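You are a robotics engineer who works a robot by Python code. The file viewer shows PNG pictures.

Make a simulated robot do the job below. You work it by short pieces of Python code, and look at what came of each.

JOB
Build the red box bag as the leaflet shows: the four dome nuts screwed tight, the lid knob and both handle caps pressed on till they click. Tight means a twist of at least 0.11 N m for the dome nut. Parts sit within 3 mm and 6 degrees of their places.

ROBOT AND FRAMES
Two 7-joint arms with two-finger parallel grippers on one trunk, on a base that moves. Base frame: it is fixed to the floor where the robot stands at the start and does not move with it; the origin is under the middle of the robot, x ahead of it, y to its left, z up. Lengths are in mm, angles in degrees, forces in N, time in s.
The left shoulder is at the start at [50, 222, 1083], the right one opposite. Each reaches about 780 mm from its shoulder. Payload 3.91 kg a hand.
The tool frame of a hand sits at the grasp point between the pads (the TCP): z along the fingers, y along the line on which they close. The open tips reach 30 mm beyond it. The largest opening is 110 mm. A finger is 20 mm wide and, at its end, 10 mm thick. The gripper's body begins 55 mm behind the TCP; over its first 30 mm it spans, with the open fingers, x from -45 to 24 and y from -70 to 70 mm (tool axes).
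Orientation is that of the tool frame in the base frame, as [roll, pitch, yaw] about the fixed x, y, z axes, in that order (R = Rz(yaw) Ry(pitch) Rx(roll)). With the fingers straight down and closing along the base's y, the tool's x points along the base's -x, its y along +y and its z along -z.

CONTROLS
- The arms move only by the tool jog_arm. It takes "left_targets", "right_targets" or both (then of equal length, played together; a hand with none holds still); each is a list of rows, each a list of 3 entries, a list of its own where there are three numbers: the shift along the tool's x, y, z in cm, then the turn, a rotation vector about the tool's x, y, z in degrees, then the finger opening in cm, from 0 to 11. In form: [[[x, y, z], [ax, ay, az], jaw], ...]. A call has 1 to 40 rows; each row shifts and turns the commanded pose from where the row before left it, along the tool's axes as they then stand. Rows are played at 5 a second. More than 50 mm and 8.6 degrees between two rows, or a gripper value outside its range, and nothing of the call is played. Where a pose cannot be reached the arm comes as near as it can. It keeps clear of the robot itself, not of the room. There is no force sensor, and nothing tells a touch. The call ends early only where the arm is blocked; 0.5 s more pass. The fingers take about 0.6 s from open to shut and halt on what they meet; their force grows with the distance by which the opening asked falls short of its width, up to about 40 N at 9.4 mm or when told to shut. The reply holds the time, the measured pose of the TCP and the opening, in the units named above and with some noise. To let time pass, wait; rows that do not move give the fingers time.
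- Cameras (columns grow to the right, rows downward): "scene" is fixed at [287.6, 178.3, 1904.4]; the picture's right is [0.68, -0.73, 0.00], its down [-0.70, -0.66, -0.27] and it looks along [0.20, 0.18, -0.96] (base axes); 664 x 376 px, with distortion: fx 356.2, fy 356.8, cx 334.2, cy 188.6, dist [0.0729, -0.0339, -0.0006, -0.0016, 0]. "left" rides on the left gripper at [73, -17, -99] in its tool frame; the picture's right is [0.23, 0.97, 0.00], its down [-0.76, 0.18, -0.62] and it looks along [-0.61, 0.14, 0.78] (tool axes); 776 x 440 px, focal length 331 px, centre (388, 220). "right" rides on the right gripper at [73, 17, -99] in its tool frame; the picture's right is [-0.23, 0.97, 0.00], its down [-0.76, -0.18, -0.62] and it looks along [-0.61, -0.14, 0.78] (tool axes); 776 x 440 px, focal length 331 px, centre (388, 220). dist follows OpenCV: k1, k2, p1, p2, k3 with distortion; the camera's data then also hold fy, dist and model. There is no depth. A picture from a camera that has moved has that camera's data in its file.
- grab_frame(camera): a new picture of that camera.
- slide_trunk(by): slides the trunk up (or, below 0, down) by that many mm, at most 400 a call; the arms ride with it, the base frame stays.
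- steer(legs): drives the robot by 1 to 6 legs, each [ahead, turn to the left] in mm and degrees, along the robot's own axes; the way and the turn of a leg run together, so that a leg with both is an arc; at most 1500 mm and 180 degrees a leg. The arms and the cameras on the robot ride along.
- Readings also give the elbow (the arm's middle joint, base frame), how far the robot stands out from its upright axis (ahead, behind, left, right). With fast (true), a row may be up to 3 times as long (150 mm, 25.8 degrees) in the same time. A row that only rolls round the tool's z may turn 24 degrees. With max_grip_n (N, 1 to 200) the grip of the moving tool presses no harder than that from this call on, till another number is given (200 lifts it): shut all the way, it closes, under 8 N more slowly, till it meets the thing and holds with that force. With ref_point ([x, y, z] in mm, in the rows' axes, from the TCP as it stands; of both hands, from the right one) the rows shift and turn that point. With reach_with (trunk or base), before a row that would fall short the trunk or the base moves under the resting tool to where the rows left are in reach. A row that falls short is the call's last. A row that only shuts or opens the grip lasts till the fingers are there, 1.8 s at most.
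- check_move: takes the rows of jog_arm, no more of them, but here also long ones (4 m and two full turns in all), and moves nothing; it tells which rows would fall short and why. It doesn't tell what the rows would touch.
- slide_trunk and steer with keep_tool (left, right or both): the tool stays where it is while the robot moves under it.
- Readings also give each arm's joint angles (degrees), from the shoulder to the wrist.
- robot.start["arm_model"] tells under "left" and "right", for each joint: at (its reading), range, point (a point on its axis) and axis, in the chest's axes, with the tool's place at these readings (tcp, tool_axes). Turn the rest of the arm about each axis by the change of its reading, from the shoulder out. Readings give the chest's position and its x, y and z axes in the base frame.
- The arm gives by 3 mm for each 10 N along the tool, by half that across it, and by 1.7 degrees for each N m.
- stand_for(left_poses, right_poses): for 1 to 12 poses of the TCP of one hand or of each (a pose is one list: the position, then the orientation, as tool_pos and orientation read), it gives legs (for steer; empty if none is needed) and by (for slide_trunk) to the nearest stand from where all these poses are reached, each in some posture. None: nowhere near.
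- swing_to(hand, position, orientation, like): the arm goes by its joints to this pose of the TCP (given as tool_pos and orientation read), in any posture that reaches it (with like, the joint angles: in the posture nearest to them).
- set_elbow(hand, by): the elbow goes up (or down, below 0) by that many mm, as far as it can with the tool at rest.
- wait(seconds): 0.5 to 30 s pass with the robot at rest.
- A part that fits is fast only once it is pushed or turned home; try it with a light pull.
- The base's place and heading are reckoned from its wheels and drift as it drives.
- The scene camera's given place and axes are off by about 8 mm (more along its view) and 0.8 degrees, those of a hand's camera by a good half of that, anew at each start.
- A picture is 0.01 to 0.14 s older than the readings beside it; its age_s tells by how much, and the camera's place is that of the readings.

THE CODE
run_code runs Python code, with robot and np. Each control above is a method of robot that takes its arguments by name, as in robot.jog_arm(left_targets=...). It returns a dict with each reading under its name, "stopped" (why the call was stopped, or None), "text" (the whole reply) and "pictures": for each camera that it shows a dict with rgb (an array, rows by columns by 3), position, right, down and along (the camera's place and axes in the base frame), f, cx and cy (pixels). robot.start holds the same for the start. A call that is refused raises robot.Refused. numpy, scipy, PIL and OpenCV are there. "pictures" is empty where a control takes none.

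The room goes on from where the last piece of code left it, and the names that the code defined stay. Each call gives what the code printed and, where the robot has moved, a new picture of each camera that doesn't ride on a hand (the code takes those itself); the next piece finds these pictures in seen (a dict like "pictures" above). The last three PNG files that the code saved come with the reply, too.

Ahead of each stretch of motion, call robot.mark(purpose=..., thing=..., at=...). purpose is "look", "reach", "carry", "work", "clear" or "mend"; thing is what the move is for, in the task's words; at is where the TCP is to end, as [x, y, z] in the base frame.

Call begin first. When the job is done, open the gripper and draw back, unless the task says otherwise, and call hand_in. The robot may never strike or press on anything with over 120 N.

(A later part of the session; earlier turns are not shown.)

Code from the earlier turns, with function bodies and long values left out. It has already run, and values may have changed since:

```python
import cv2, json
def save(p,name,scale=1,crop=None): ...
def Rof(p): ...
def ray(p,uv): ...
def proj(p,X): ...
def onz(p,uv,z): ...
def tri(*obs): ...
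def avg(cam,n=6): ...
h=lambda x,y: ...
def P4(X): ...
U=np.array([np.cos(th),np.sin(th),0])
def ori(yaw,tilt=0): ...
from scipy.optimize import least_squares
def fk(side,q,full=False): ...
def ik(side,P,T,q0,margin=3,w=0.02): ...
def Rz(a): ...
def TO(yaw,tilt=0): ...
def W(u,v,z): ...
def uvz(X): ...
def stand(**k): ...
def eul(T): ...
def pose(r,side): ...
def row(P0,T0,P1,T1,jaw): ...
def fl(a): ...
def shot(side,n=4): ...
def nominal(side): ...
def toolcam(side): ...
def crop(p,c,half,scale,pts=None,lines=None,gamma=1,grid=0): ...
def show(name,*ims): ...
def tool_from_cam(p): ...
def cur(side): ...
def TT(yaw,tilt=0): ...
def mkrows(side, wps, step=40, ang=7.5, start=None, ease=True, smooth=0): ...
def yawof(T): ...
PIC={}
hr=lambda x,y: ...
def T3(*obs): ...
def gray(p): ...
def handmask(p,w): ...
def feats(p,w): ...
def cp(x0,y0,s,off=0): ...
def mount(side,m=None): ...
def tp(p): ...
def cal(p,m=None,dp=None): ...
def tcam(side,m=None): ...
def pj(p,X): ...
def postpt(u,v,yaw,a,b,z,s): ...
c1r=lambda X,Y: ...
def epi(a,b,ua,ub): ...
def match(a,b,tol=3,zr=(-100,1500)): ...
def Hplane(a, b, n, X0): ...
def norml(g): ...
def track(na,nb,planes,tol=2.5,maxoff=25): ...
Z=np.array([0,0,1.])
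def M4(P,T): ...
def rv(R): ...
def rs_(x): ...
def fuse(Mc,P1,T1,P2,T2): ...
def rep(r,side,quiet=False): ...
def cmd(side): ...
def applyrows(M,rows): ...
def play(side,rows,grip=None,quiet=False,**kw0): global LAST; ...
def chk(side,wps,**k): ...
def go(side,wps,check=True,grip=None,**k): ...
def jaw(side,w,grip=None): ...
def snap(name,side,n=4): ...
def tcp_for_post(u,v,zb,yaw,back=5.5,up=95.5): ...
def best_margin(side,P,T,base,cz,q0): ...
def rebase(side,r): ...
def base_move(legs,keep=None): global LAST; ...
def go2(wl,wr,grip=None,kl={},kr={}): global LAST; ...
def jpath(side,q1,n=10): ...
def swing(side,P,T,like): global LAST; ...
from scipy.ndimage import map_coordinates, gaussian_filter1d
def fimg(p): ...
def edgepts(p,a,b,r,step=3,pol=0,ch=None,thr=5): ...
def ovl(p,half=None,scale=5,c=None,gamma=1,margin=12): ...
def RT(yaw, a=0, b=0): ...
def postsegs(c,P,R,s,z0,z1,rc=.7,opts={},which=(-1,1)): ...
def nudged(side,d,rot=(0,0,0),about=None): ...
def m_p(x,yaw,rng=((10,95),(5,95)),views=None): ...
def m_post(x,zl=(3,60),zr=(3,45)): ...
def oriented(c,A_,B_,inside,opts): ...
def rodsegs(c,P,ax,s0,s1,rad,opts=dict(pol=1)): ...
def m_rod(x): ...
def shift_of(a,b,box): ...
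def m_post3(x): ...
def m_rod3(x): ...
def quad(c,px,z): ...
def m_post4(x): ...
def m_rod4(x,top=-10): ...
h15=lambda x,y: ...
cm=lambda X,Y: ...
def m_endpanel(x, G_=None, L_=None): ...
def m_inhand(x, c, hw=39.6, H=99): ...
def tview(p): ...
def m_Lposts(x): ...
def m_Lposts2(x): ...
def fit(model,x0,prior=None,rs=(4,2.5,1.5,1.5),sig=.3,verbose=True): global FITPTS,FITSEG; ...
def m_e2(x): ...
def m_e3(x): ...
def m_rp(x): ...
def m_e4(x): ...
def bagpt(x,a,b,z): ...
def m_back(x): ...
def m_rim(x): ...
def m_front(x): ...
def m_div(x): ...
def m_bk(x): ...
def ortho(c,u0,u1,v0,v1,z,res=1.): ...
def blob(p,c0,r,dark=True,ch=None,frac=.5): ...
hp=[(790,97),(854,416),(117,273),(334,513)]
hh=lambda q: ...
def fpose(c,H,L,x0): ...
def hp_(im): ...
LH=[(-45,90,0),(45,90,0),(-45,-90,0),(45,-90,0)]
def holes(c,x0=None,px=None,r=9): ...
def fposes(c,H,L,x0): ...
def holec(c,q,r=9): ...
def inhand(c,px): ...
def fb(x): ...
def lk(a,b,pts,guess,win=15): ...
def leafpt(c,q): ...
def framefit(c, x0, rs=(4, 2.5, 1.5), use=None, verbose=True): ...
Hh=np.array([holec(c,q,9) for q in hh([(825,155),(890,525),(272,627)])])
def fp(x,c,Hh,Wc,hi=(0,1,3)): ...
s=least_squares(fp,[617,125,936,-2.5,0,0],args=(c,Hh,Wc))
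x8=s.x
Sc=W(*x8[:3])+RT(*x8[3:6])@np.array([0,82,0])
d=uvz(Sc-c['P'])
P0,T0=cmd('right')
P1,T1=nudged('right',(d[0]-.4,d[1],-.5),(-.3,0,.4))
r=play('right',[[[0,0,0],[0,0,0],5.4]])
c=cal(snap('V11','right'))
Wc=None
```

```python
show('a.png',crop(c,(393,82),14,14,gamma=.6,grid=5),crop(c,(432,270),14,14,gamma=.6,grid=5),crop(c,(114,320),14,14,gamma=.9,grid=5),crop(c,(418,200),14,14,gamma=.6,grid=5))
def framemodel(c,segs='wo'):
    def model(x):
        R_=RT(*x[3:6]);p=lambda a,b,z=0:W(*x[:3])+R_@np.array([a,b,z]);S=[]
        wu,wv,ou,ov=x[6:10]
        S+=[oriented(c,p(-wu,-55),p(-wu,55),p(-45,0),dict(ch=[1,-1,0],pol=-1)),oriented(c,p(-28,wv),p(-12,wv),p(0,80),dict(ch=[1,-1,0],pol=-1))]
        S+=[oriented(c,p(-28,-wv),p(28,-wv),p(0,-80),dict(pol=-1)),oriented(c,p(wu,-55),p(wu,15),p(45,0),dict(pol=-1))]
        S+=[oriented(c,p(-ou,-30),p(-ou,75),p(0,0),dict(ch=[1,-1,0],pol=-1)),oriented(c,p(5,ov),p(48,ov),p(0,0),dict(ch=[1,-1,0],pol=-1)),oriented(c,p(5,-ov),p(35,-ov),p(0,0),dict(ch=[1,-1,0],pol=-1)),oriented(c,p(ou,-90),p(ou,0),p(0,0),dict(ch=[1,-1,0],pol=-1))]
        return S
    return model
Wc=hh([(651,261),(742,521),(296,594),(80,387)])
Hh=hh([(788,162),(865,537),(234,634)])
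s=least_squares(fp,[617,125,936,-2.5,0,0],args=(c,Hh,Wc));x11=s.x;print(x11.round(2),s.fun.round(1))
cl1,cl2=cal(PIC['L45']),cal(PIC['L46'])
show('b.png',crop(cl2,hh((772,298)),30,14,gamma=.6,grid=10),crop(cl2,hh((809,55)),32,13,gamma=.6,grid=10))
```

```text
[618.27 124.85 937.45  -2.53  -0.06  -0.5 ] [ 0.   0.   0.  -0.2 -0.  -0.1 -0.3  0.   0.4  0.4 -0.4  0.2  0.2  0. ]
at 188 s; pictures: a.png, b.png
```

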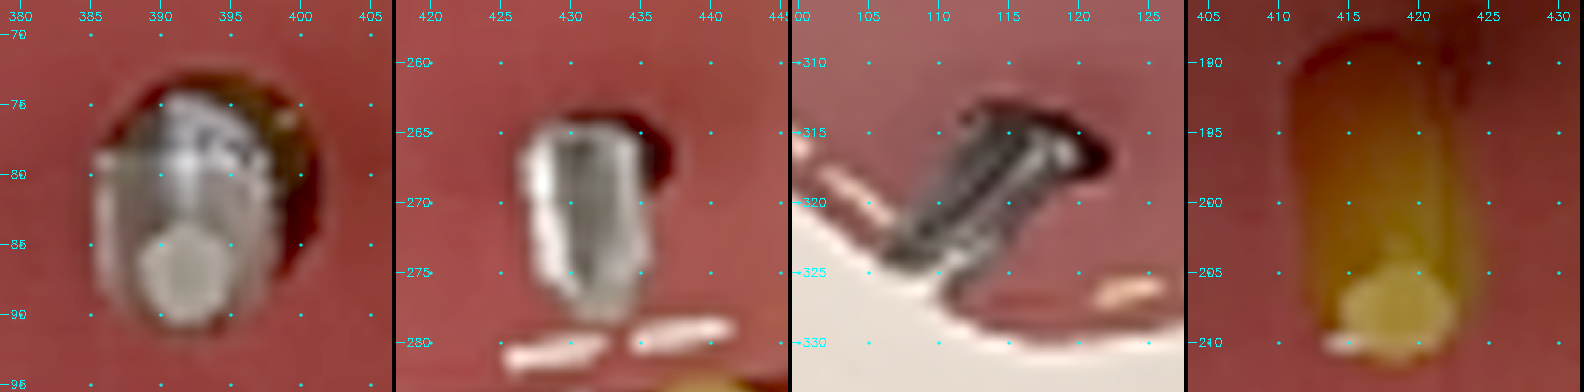

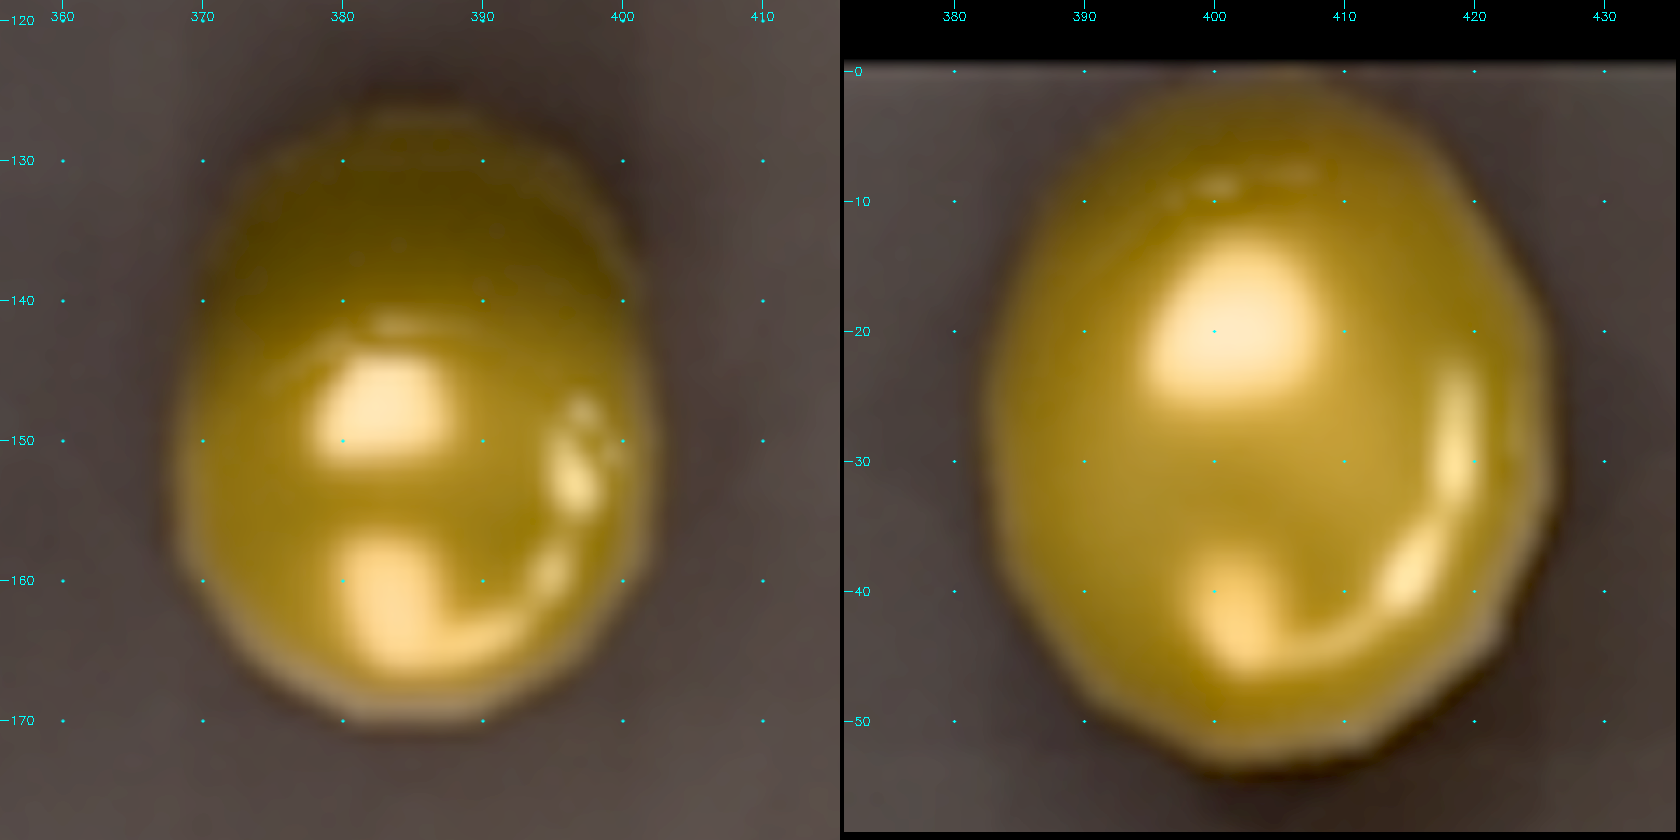

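```python
from scipy.spatial import ConvexHull
TH=np.radians(np.arange(0,360,7.5));DIRS=np.stack([np.cos(TH),np.sin(TH)],1)
def revpts(P,prof,ax=Z,n=48):
    e1=np.cross(ax,U);e1/=np.linalg.norm(e1);e2=np.cross(ax,e1);a=np.linspace(0,2*np.pi,n,endpoint=False)
    ring=np.cos(a)[:,None]*e1+np.sin(a)[:,None]*e2
    return np.vstack([P+ax*z+r*ring for r,z in prof])
def domeprof(R,hc,hd): return [(R,0)]+[(R*np.cos(t),hc+hd*np.sin(t)) for t in np.radians(np.arange(0,91,10))]
def outline(c,P,prof,ax=Z):
    q=pj(c,revpts(P,prof,ax));return q[ConvexHull(q).vertices]
def sdist(poly,pts):
    a=poly;b=np.roll(poly,-1,0);t=b-a;t/=np.linalg.norm(t,axis=1)[:,None]+1e-12;n=np.stack([t[:,1],-t[:,0]],1)
    return ((pts[:,None]-a[None])*n[None]).sum(2).max(1)
def goldimg(p):
    im=p['rgb'].astype(float);return (im[...,0]+im[...,1]-2*im[...,2])/(im.sum(2)+40)*200
def radial(im,poly,r=4,n=48,pol=-1,thr=3,ang=None):
    c0=poly.mean(0);out=[]
    for t in np.linspace(0,2*np.pi,n,endpoint=False):
        if ang is not None and not ang(np.degrees(t)): continue
        d=np.array([np.cos(t),np.sin(t)]);rr=np.arange(1,80,.1);r0=rr[np.argmin(abs(sdist(poly,c0+rr[:,None]*d)))]
        s=np.arange(r0-r-2,r0+r+2,.25);Q=c0+s[:,None]*d
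        if Q.min()<0 or Q[:,0].max()>775 or Q[:,1].max()>439: continue
        if im.ndim==3:
            g=np.linalg.norm(np.stack([gaussian_filter1d(map_coordinates(im[...,k],[Q[:,1],Q[:,0]],order=1),2.5,order=1) for k in range(3)]),axis=0)*4
        else:
            g=gaussian_filter1d(map_coordinates(im,[Q[:,1],Q[:,0]],order=1),2.5,order=1)*4;g=g*pol if pol else abs(g)
        k=8+np.argmax(g[8:-8]*(1-.3*abs(s[8:-8]-r0)/r))
        if g[k]>thr and 8<k<len(g)-9: out.append(Q[k])
    return np.array(out).reshape(-1,2)
def fitrev(model,x0,prior=None,rs=(5,3,2),**k):
    x=np.array(x0,float)
    for r in rs:
        M=model(x);E=[radial(m[1],outline(m[0],*m[2]),r,**dict(k,**(m[3] if len(m)>3 else {}))) for m in M];xs=x.copy()
        f=lambda d:np.concatenate([sdist(outline(m[0],*m[2]),e)/.4 for m,e in zip(model(xs+d-1),E)]+[prior(xs+d-1) if prior else []])
        s=least_squares(f,np.ones(len(x)),loss='soft_l1',diff_step=1e-2);x=xs+s.x-1
    global REV;REV=[(m[0],outline(m[0],*m[2]),e) for m,e in zip(model(x),E)]
    print('n',[len(e) for e in E],'mad',np.round([np.median(abs(sdist(o,e))) for _,o,e in REV],2))
    return x
def revshow(name='a.png',scale=9,gamma=.7):
    show(name,*[crop(c_,o.mean(0),np.ptp(o,axis=0).max()/2+8,scale,pts=e,lines=list(zip(o,np.roll(o,-1,0))),gamma=gamma) for c_,o,e in REV])
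g1,g2=goldimg(cl1),goldimg(cl2)
def model(x):
    pf=domeprof(*x[7:10]);N=[W(x[0],x[1],x[6]),W(x[2],x[3],x[6]),W(x[4],x[5],x[6])]
    return [(cl1,g1,(N[0],pf)),(cl2,g2,(N[0],pf)),(cl2,g2,(N[1],pf)),(cl2,g2,(N[2],pf)),(cl1,g1,(N[1],pf)),(cl1,g1,(N[2],pf))]
xn=fitrev(model,[662.6,568.1,649.2,519.6,711.4,510.8,823,8,10,5]);print(xn.round(2));revshow(scale=5)
```

```text
n [48, 48, 42, 37, 33, 29] mad [0.05 0.06 0.1  0.07 0.1  0.04]
[662.58 568.07 649.13 519.7  710.52 510.24 825.74   8.42   6.13   9.37]
at 188 s; pictures: a.png
```

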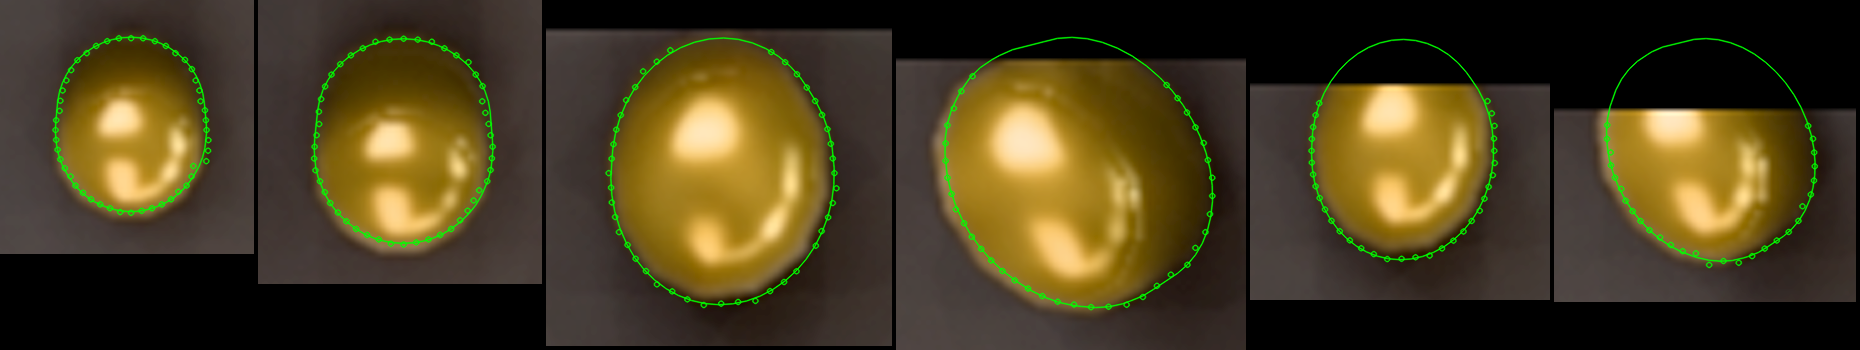

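```python
def lum(p,g=.5):
    im=p['rgb'].astype(float)/255;return (im@[.3,.59,.11])**g*255
g1,g2=lum(cl1),lum(cl2)
xn=fitrev(model,[662.6,568.3,649.2,519.7,710.8,510.4,825,8.5,8,8.5],rs=(2.5,2,1.5),thr=2);print(xn.round(2));revshow(scale=6)
def model2(x):
    pf=domeprof(*x[7:10]);return [(cl1,g1,(W(x[0],x[1],x[6]),pf))]
for n in ['A','P3','R1','V11']:
    cc=cal(PIC[n]);print(n,[pj(cc,W(u,v,831)).round().tolist() for u,v in [(662.6,568.1),(649.2,519.6),(711,510.4),(618.5,442.2)]])
ca,cp3=cal(PIC['A']),cal(PIC['P3'])
show('b.png',crop(ca,pj(ca,W(664,568,831)),22,10,gamma=.6),crop(ca,pj(ca,W(618.5,442,831)),22,10,gamma=.6),crop(cp3,pj(cp3,W(664,568,831)),22,10,gamma=.6),crop(cp3,pj(cp3,W(618.5,442,831)),22,10,gamma=.6))
cG=PIC['G'];show('c.png',np.ascontiguousarray(crop(cG,(650,170),(70,50),10)[::-1,::-1]),np.ascontiguousarray(crop(cl1,(40,120),(50,60),8)[::-1,::-1]))
```

```text
n [42, 44, 43, 37, 33, 29] mad [0.03 0.03 0.04 0.04 0.04 0.02]
[662.72 567.87 649.34 519.   710.58 510.31 824.05   7.91  12.31   4.9 ]
A [[741.0, 74.0], [704.0, 58.0], [663.0, 116.0], [646.0, 21.0]]
P3 [[32.0, 128.0], [83.0, 129.0], [34.0, 61.0], [170.0, 138.0]]
R1 [[421.0, 174.0], [397.0, 153.0], [373.0, 183.0], [357.0, 110.0]]
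V11 [[1036.0, 8.0], [946.0, 8.0], [862.0, 116.0], [811.0, -12.0]]
at 188 s; pictures: b.png
```

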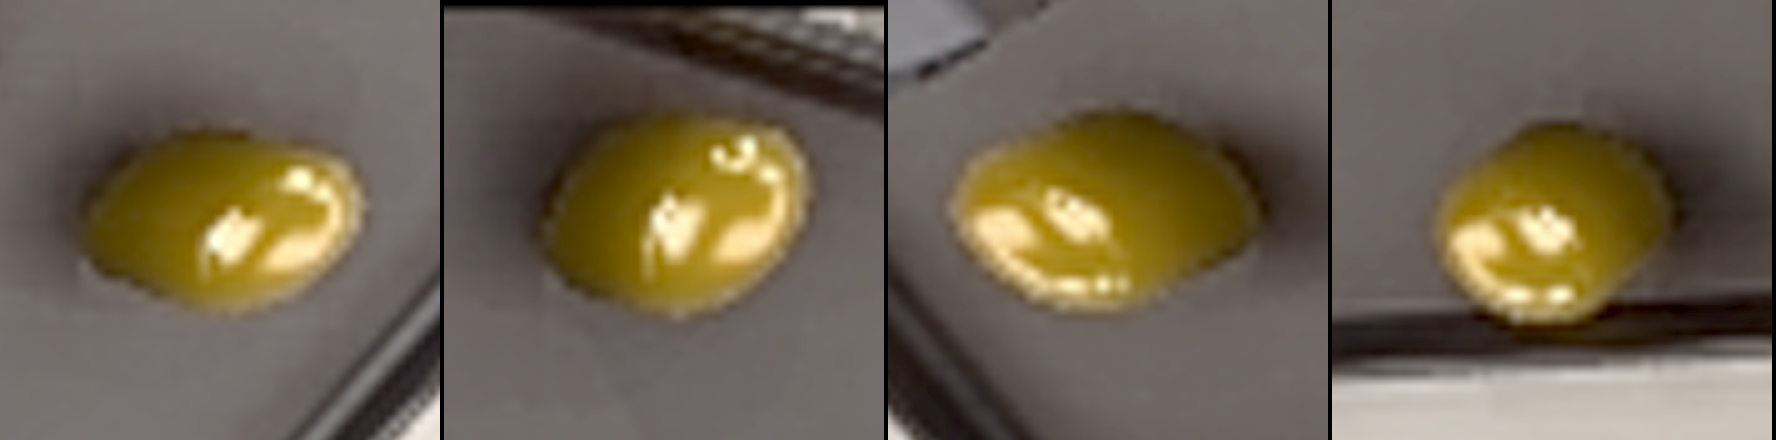

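```python
revshow('b.png',scale=5)
robot.mark(purpose='reach',thing='first dome nut',at=fl(W(662.4,568.3,856.7)))
r=go2([(W(662.4,568.3,856.7),TT(70),27,6)],[(W(622,206,1005),TT(-2.3),54,14)])
cl=cal(snap('L47','left'));c=cal(snap('V12','right'))
NUT=domeprof(7.9,12.3,4.9)
def nutfit(c,X0,z=None,ang=None,rs=(3,2,1.5),zs=None):
    g=lum(c);x0=uvz(X0)
    m=lambda x:[(c,g,(W(*x[:3]),NUT))]
    x=fitrev(m,x0,prior=lambda x:[(x[2]-x0[2])/(zs or .01)],rs=rs,thr=2,ang=ang);return W(*x)
X=nutfit(cl,W(662.7,567.9,824));print(uvz(X).round(2),((X-cl['P'])@cl['T']).round(2));revshow()
save(cl,'l.png',2)
```

```text
left cmd [662.4, 568.3, 856.7] yaw 70.0 | cam-cmd [1.1, -0.1, 0.6] rd-cmd [1.5, 1.4, 0.7] rot [-0.16, -0.11, -0.15] w 27.1 q [69, 65, -85, 104, 78, -78, 106] elb [424.0, 717.0, 1107.0] cz 1159.5 t 189.6 
right cmd [622.0, 206.0, 1005.0] yaw -2.3 | cam-cmd [-0.9, 1.2, 1.1] rd-cmd [-0.1, 1.0, 0.0] rot [0.22, -0.02, -0.0] w 54.4 q [99, 24, -92, 114, -82, 88, -86] elb [610.0, -83.0, 1200.0] cz 1159.5 t 189.6 
n [46] mad [0.07]
[663.09 567.97 824.  ] [ 0.6  -0.21 33.03]
at 190 s; pictures: scene, b.png, a.png, l.png
```

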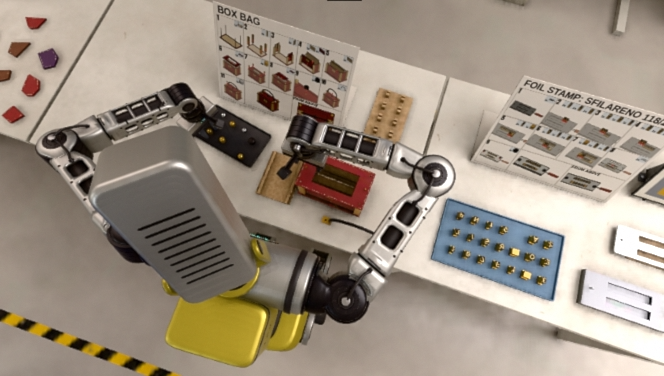

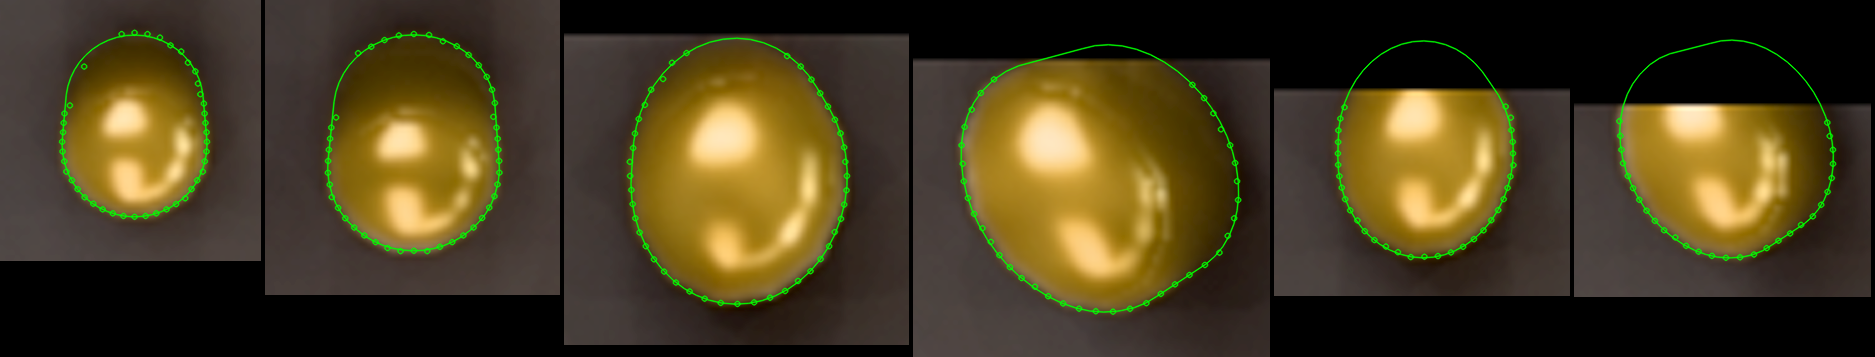

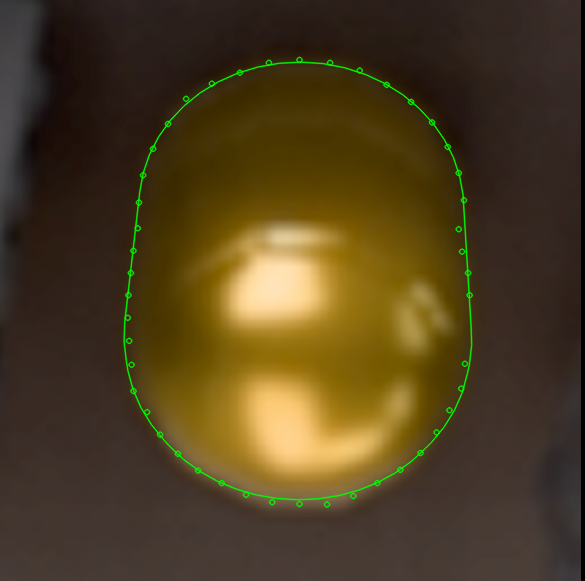

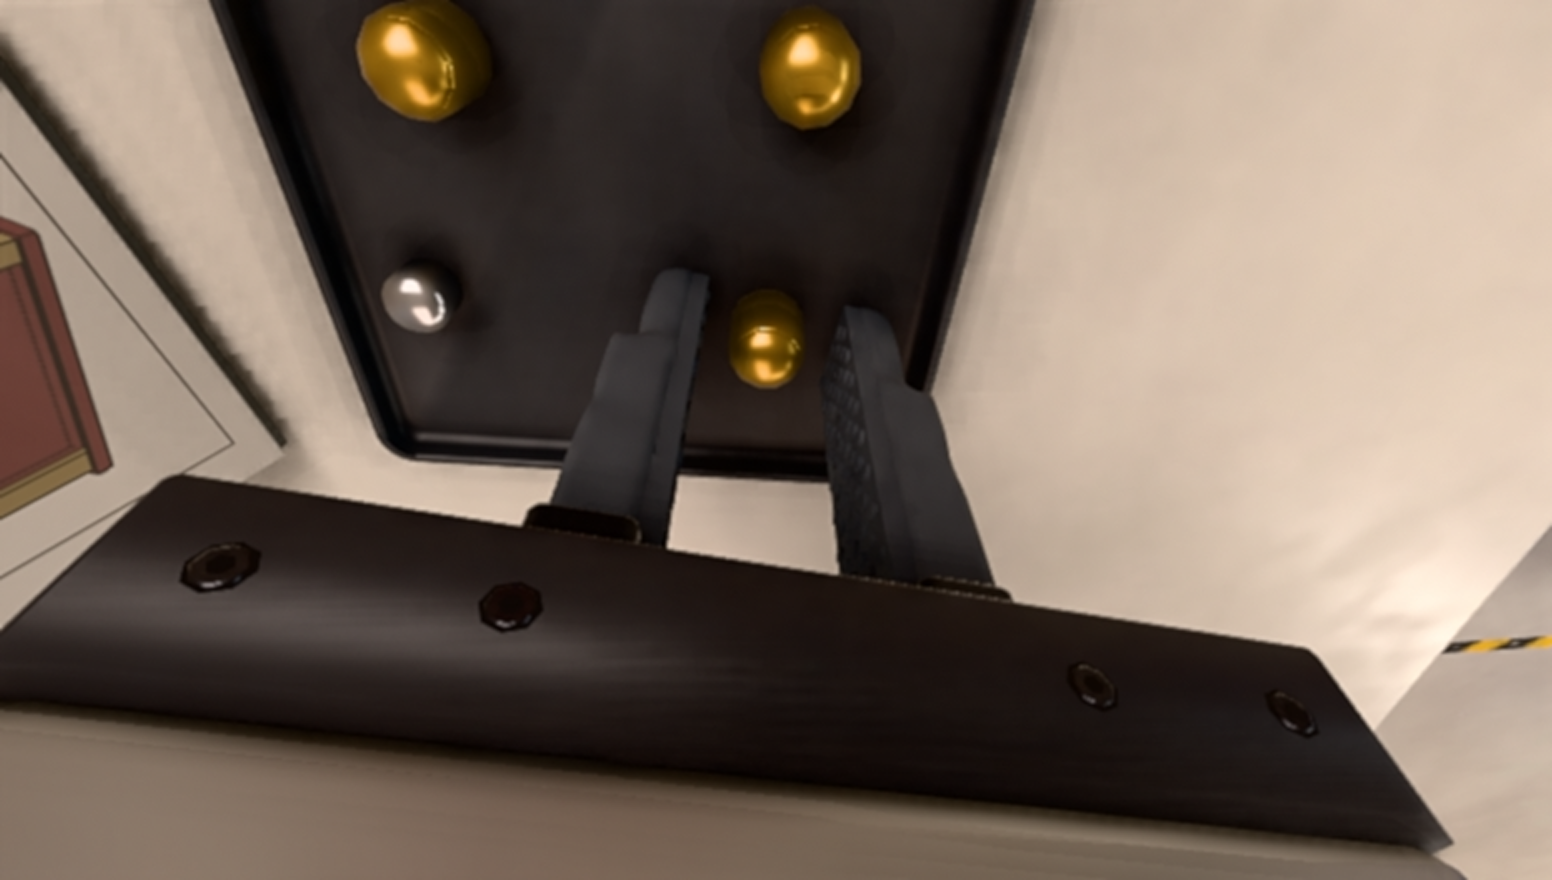

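```python
r=jaw('left',0,grip=10);assert 13<r['left_gripper_width']<17.5
snap('L48','left')
robot.mark(purpose='carry',thing='first dome nut',at=fl(W(667.3,212.4,980)))
r=go('left',[(W(662.4,568.3,872),None,None,10),(W(640,500,1000),TT(80),None,35)],smooth=1)
snap('L49','left')
r=base_move([[0,-13]])
cl=cal(snap('L50','left'));c=cal(snap('V13','right'))
show('a.png',*[crop(PIC[n],(383,168),40,6,gamma=.7) for n in ['L48','L49','L50']])
save(c,'r.png',2)
```

```text
left cmd [662.4, 568.3, 856.7] yaw 70.0 | cam-cmd [0.9, -0.2, 0.5] rd-cmd [1.3, 1.3, 0.5] rot [-0.16, -0.11, -0.16] w 15.2 q [69, 65, -85, 104, 78, -78, 106] elb [424.0, 717.0, 1107.0] cz 1159.5 t 190.8 
left cmd [640.0, 500.0, 1000.0] yaw 80.0 | cam-cmd [0.7, -0.2, -0.5] rd-cmd [0.5, -0.3, 0.0] rot [0.26, -0.09, 0.2] w 15.2 q [84, 61, -77, 117, 91, -98, 132] elb [450.0, 711.0, 1148.0] cz 1159.8 t 192.6 
robot [265.46 227.69] -10.0 None
left cmd [692.5, 407.2, 1000.2] yaw 67.0 | cam-cmd [-0.8, -0.7, 0.4] rd-cmd [0.8, 0.7, -0.4] rot [-0.0, -0.0, 0.0] w 15.2 q [84, 61, -77, 117, 91, -98, 132] elb [552.0, 657.0, 1146.0] cz 1159.8 t 194.1 
right cmd [607.8, 127.4, 1005.4] yaw -15.4 | cam-cmd [0.9, 0.1, -0.1] rd-cmd [-0.9, -0.1, 0.1] rot [-0.0, -0.0, -0.0] w 54.4 q [99, 25, -93, 114, -82, 88, -86] elb [533.0, -151.0, 1204.0] cz 1159.8 t 194.1
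at 194 s; pictures: scene, a.png, r.png
```

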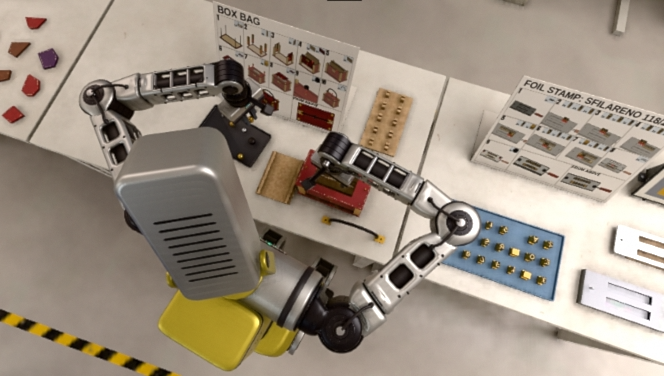

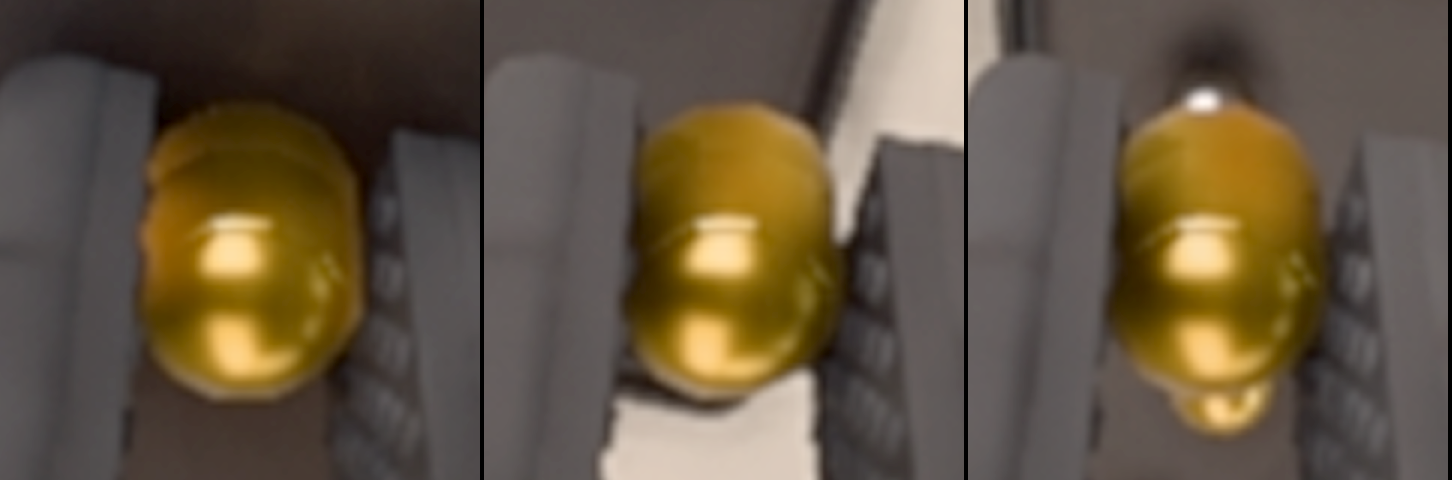

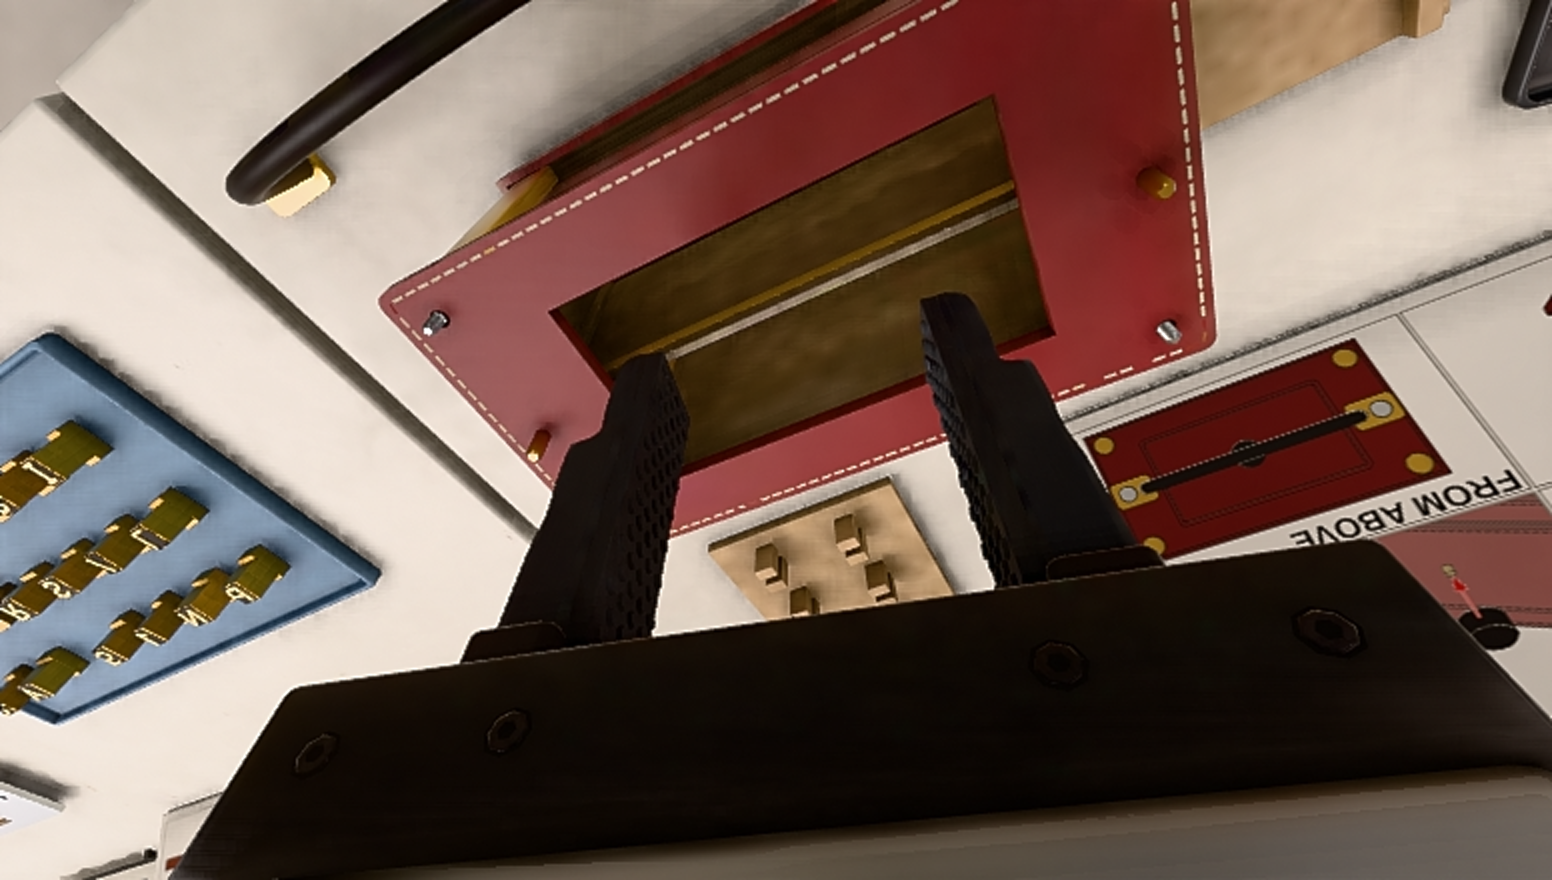

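```python
def bagfit(c,obs,x0=(618,124.5,936.5,-2.5),tilt=.15):
    L=np.array([o[0] for o in obs],float);Q=np.array([o[1] for o in obs],float)
    f=lambda x:np.r_[(pj(c,W(*x[:3])+L@RT(*x[3:6]).T)-Q).ravel()/.5,x[4:6]/tilt]
    s=least_squares(f,np.r_[x0,0,0],loss='soft_l1');print('bag',s.x.round(2),(s.fun[:-2]*.5).round(1));return s.x
WN=dict(NL=(-33.8,62,0),FL=(33.8,62,0),FR=(33.8,-62,0),NR=(-33.8,-62,0))
TIP=dict(NL=(-45,90,7),FL=(45,90,7),FR=(45,-90,7),NR=(-45,-90,7))
xb=bagfit(c,[(WN['NL'],hh((994,95))),(WN['FL'],hh((1056,335))),(WN['NR'],hh((549,310))),(TIP['FL'],hh((1175,339))),(TIP['NR'],hh((427,332)))])
c12=cal(PIC['V12']);save(c12,'b.png',2)
bp=lambda l,x=None:(lambda x:W(*x[:3])+RT(x[3])@np.array(l,float))(xb if x is None else x)
for k in TIP: print(k,uvz(bp(TIP[k])).round(1))
yb=xb[3];TH_=TT(yb-90,-85)
tipc=bp((0,-94,0));PH=tipc+10*TH_[:,0]-30*TH_[:,2];print('hold',uvz(PH).round(1),uvz(TH_.T).round(2))
wr=[(W(612,70,1005),TT(-55,-25),35),(W(612,15,985),TT(yb-90,-70),10),(PH+Z*10,TH_,2)]
rows,t=chk('right',wr,smooth=1);print(len(rows),t)
B0=(265.5,227.7,-10);qr=np.array(LAST['right_joint angles']);print(best_margin('right',PH,TH_,B0,1160,qr))
for k in TIP: print(k,best_margin('left',bp(TIP[k])+Z*28,TT(60),B0,1160,np.array([89,10,-89,93,89,-91,150.])))
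```

```text
bag [618.47 125.27 936.47  -2.65  -0.08   0.05] [-0.  -0.3 -0.8 -0.2 -0.6  0.9  0.4  0.7  1.6 -0.5]
NL [577.7 217.3 943.5]
FL [667.6 213.1 943.5]
FR [659.2  33.3 943.5]
NR [569.3  37.5 943.5]
hold [612.8   2.4 949.1] [[ 0.    0.09  1.  ]
 [ 1.   -0.05  0.  ]
 [ 0.05  1.   -0.09]]
18 every row is in reach
([54, 64, -81, 95, -13, 64, -111], 49, 4, np.float64(0.0), [352, -276, 1075])
NL ([99, 25, -98, 123, 94, -82, 167], 5, 7, np.float64(0.0), [643, 496, 1200])
FL ([93, 26, -93, 105, 92, -88, 149], 23, 7, np.float64(0.0), [645, 501, 1171])
FR ([90, -9, -89, 68, 90, -91, 148], 14, 2, np.float64(0.0), [627, 320, 1159])
NR ([90, -9, -90, 86, 90, -90, 166], 6, 7, np.float64(0.0), [627, 320, 1162])
at 194 s; pictures: scene, b.png
```

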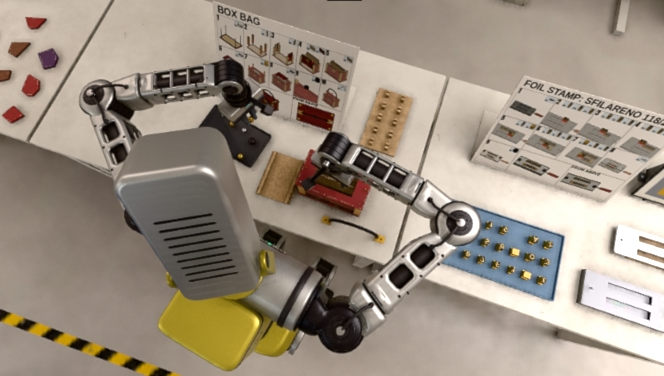

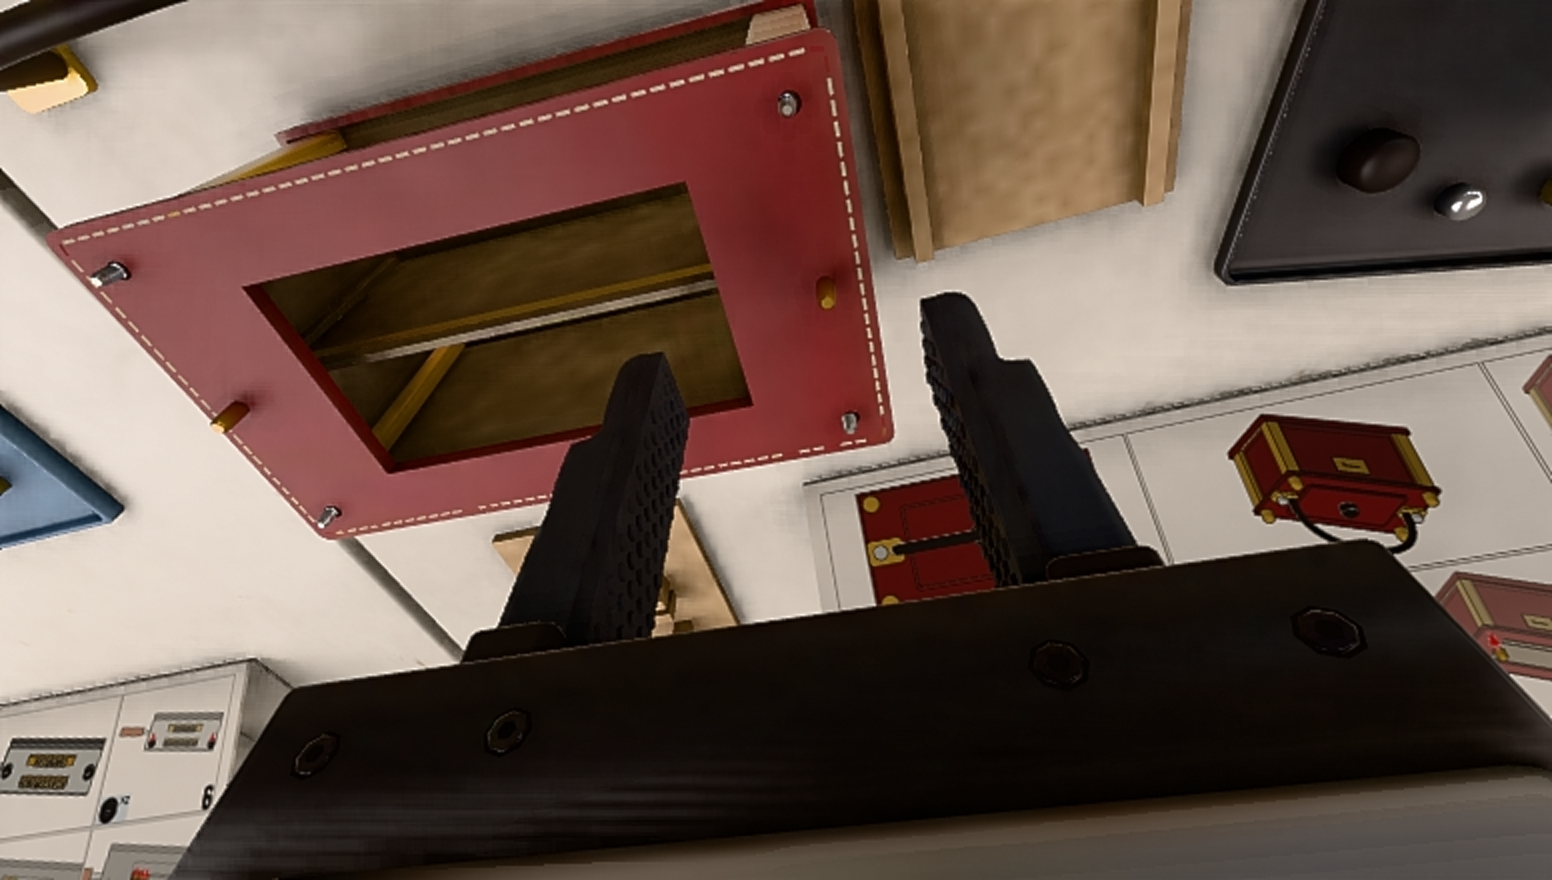

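```python
tipc=bp((0,-95,0));PH=tipc+10*TH_[:,0]-30*TH_[:,2]
robot.mark(purpose='carry',thing='first dome nut (right hand goes to steady the bag)',at=fl(bp(TIP['FL'])+Z*33))
wr=[(W(612,60,1005),TT(-55,-25),35),(W(612,0,985),TT(yb-90,-70),10),(PH+Z*7,TH_,2,12)]
wl=[(W(675,300,1003),TT(69),None,12),(bp(TIP['FL'])+Z*52,TT(70),None,15),(bp(TIP['FL'])+Z*43,TT(70),None,6)]
r=go2(wl,wr,kl=dict(smooth=1),kr=dict(smooth=1))
cl=cal(snap('L51','left'));c=cal(snap('V14','right'))
save(c,'r.png',2);save(cl,'l.png',2)
```

```text
left cmd [667.6, 213.1, 986.5] yaw 70.0 | cam-cmd [0.6, 0.6, -0.7] rd-cmd [0.0, 1.4, -2.0] rot [0.03, -0.22, 0.11] w 15.2 q [85, 26, -81, 106, 88, -98, 160] elb [643.0, 500.0, 1138.0] cz 1157.2 t 198.1 
right cmd [612.7, 1.4, 956.1] yaw -92.7 | cam-cmd [1.3, -2.2, 0.7] rd-cmd [-0.2, -1.2, -0.7] rot [-0.13, 0.16, -0.12] w 0.0 q [54, 65, -79, 97, -14, 63, -109] elb [348.0, -280.0, 1077.0] cz 1157.2 t 198.1
at 198 s; pictures: scene, r.png, l.png
```

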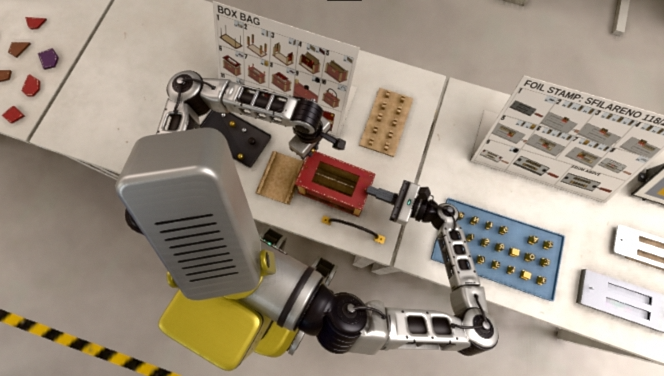

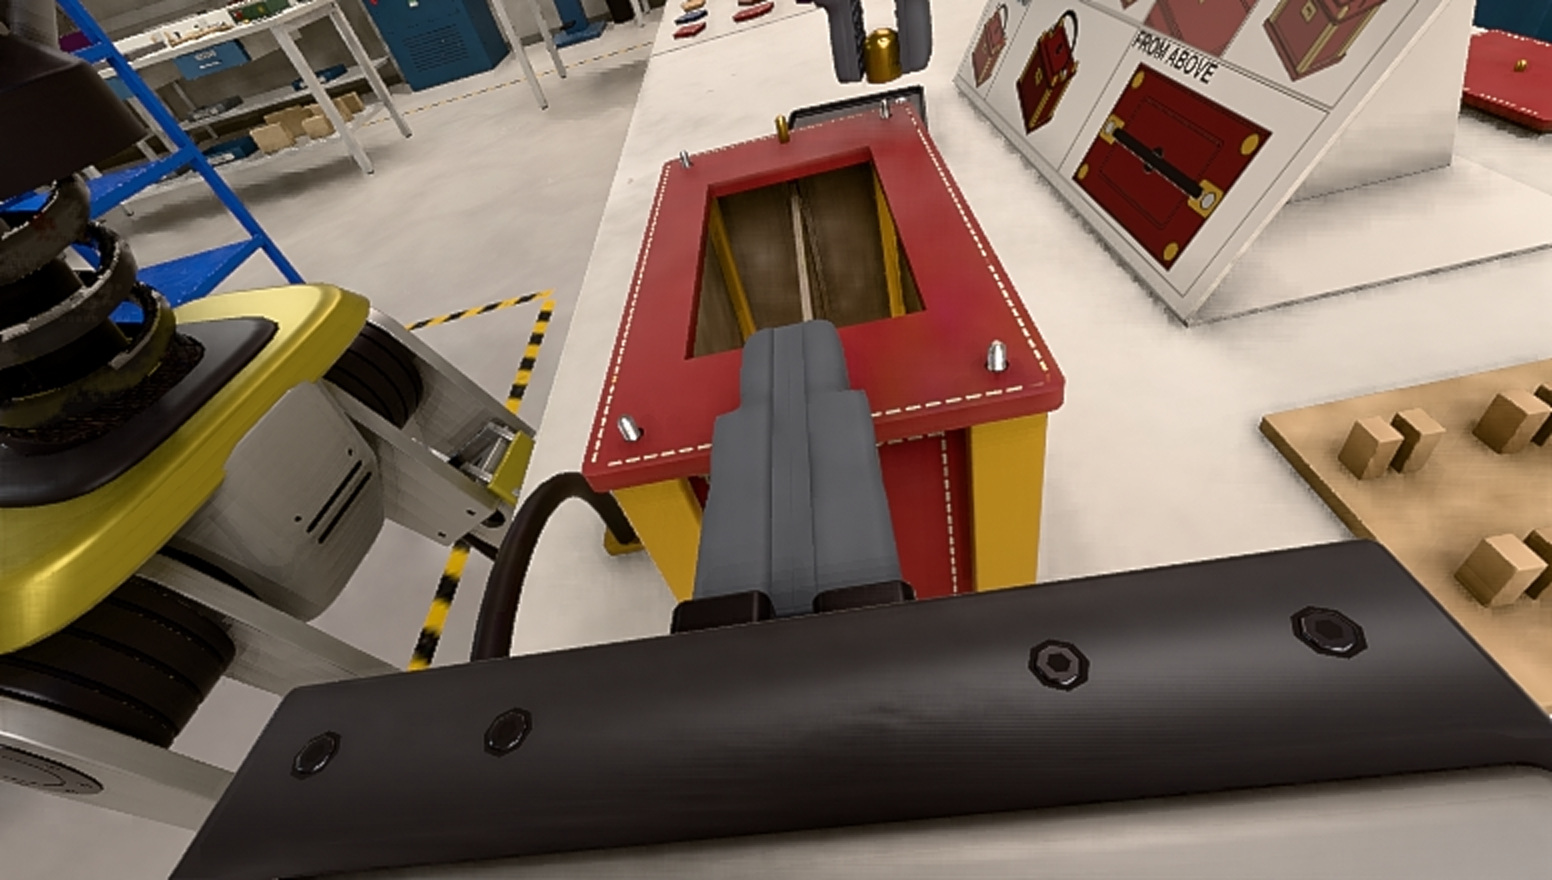

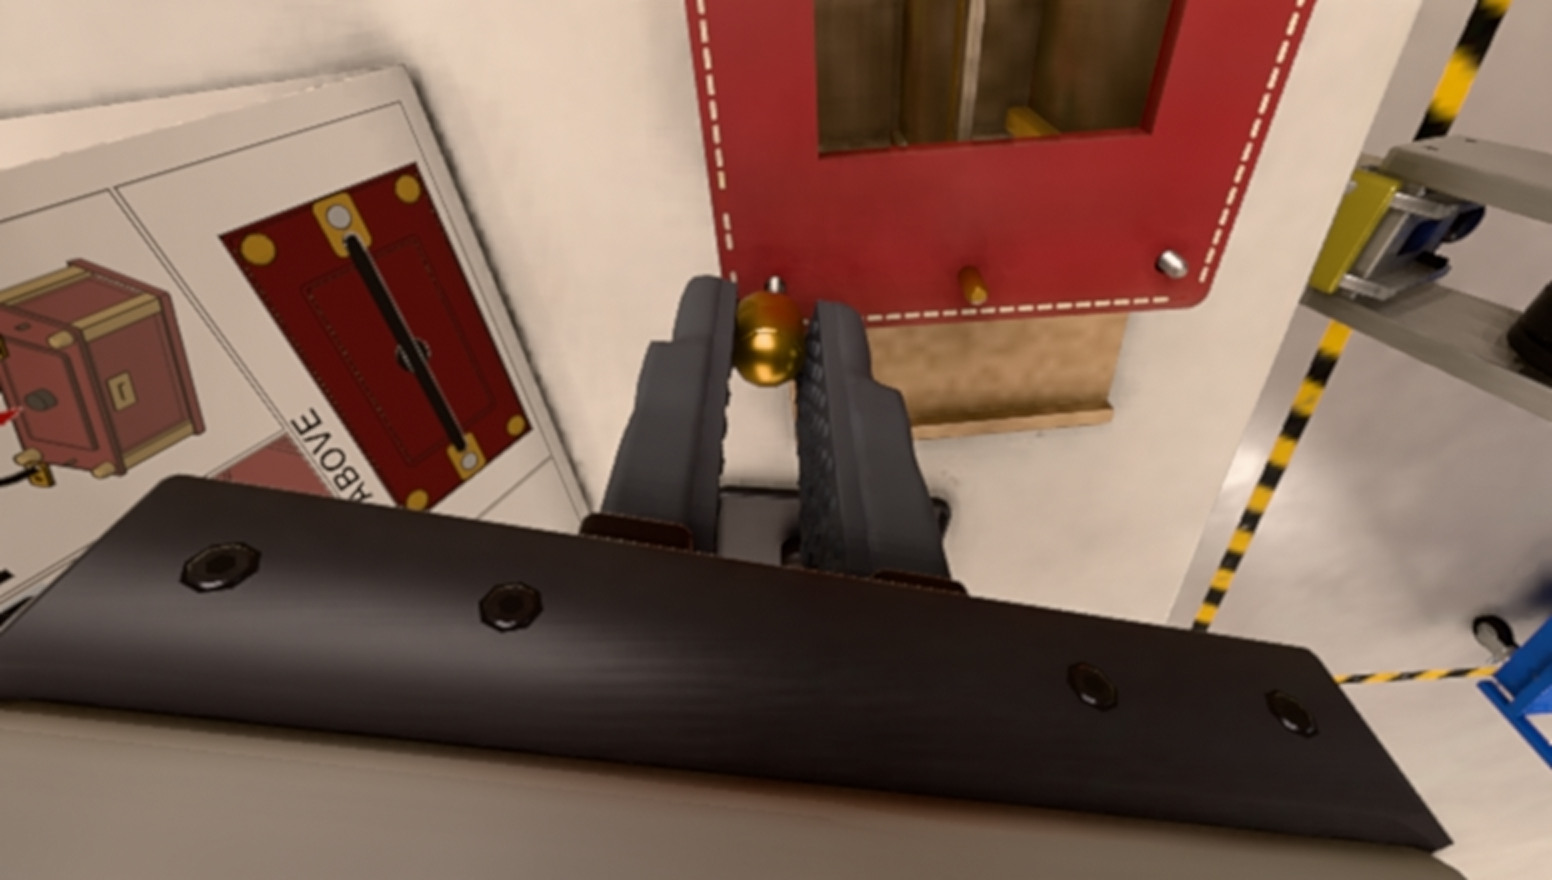

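```python
c12=cal(PIC['V12'])
x12=bagfit(c12,[(WN['NL'],hh((687,182))),(WN['FL'],hh((751,405))),(WN['NR'],hh((243,286))),(WN['FR'],hh((386,473)))])
def fx(x,L): return W(*x[:3])+np.array(L,float)@RT(*x[3:6]).T
def fortho(c,x,a0,a1,b0,b1,res,z=0):
    aa,bb=np.meshgrid(np.arange(a0,a1,res),np.arange(b0,b1,res),indexing='ij');q=pj(c,fx(x,np.stack([aa,bb,aa*0+z],-1))).astype(np.float32)
    return cv2.remap(c['rgb'],q[...,0],q[...,1],cv2.INTER_CUBIC)
o=fortho(c12,x12,-62,62,-107,107,.125);show('a.png',o)
c1=cal(PIC['V1']);x1=np.array([598.49,300.22,838.19,-90.1,0,0]);
H1=np.array([holec(c1,hh(q),9) for q in hp]);s=least_squares(lambda x:(pj(c1,fx(x,LH))-H1).ravel(),x1);x1=s.x;print(x1.round(2),s.fun.round(2))
o1=fortho(c1,x1,-62,62,-107,107,.125);show('b.png',o1)
```

```text
bag [618.89 124.71 936.36  -2.77  -0.09  -0.03] [-0.6  0.2  0.7  0.2 -0.2 -0.2  0.4 -0.3]
[598.49 300.23 838.5  -90.11  -0.03   0.19] [-0.06  0.07  0.05 -0.04 -0.04 -0.12  0.09  0.1 ]
at 198 s; pictures: a.png, b.png
```

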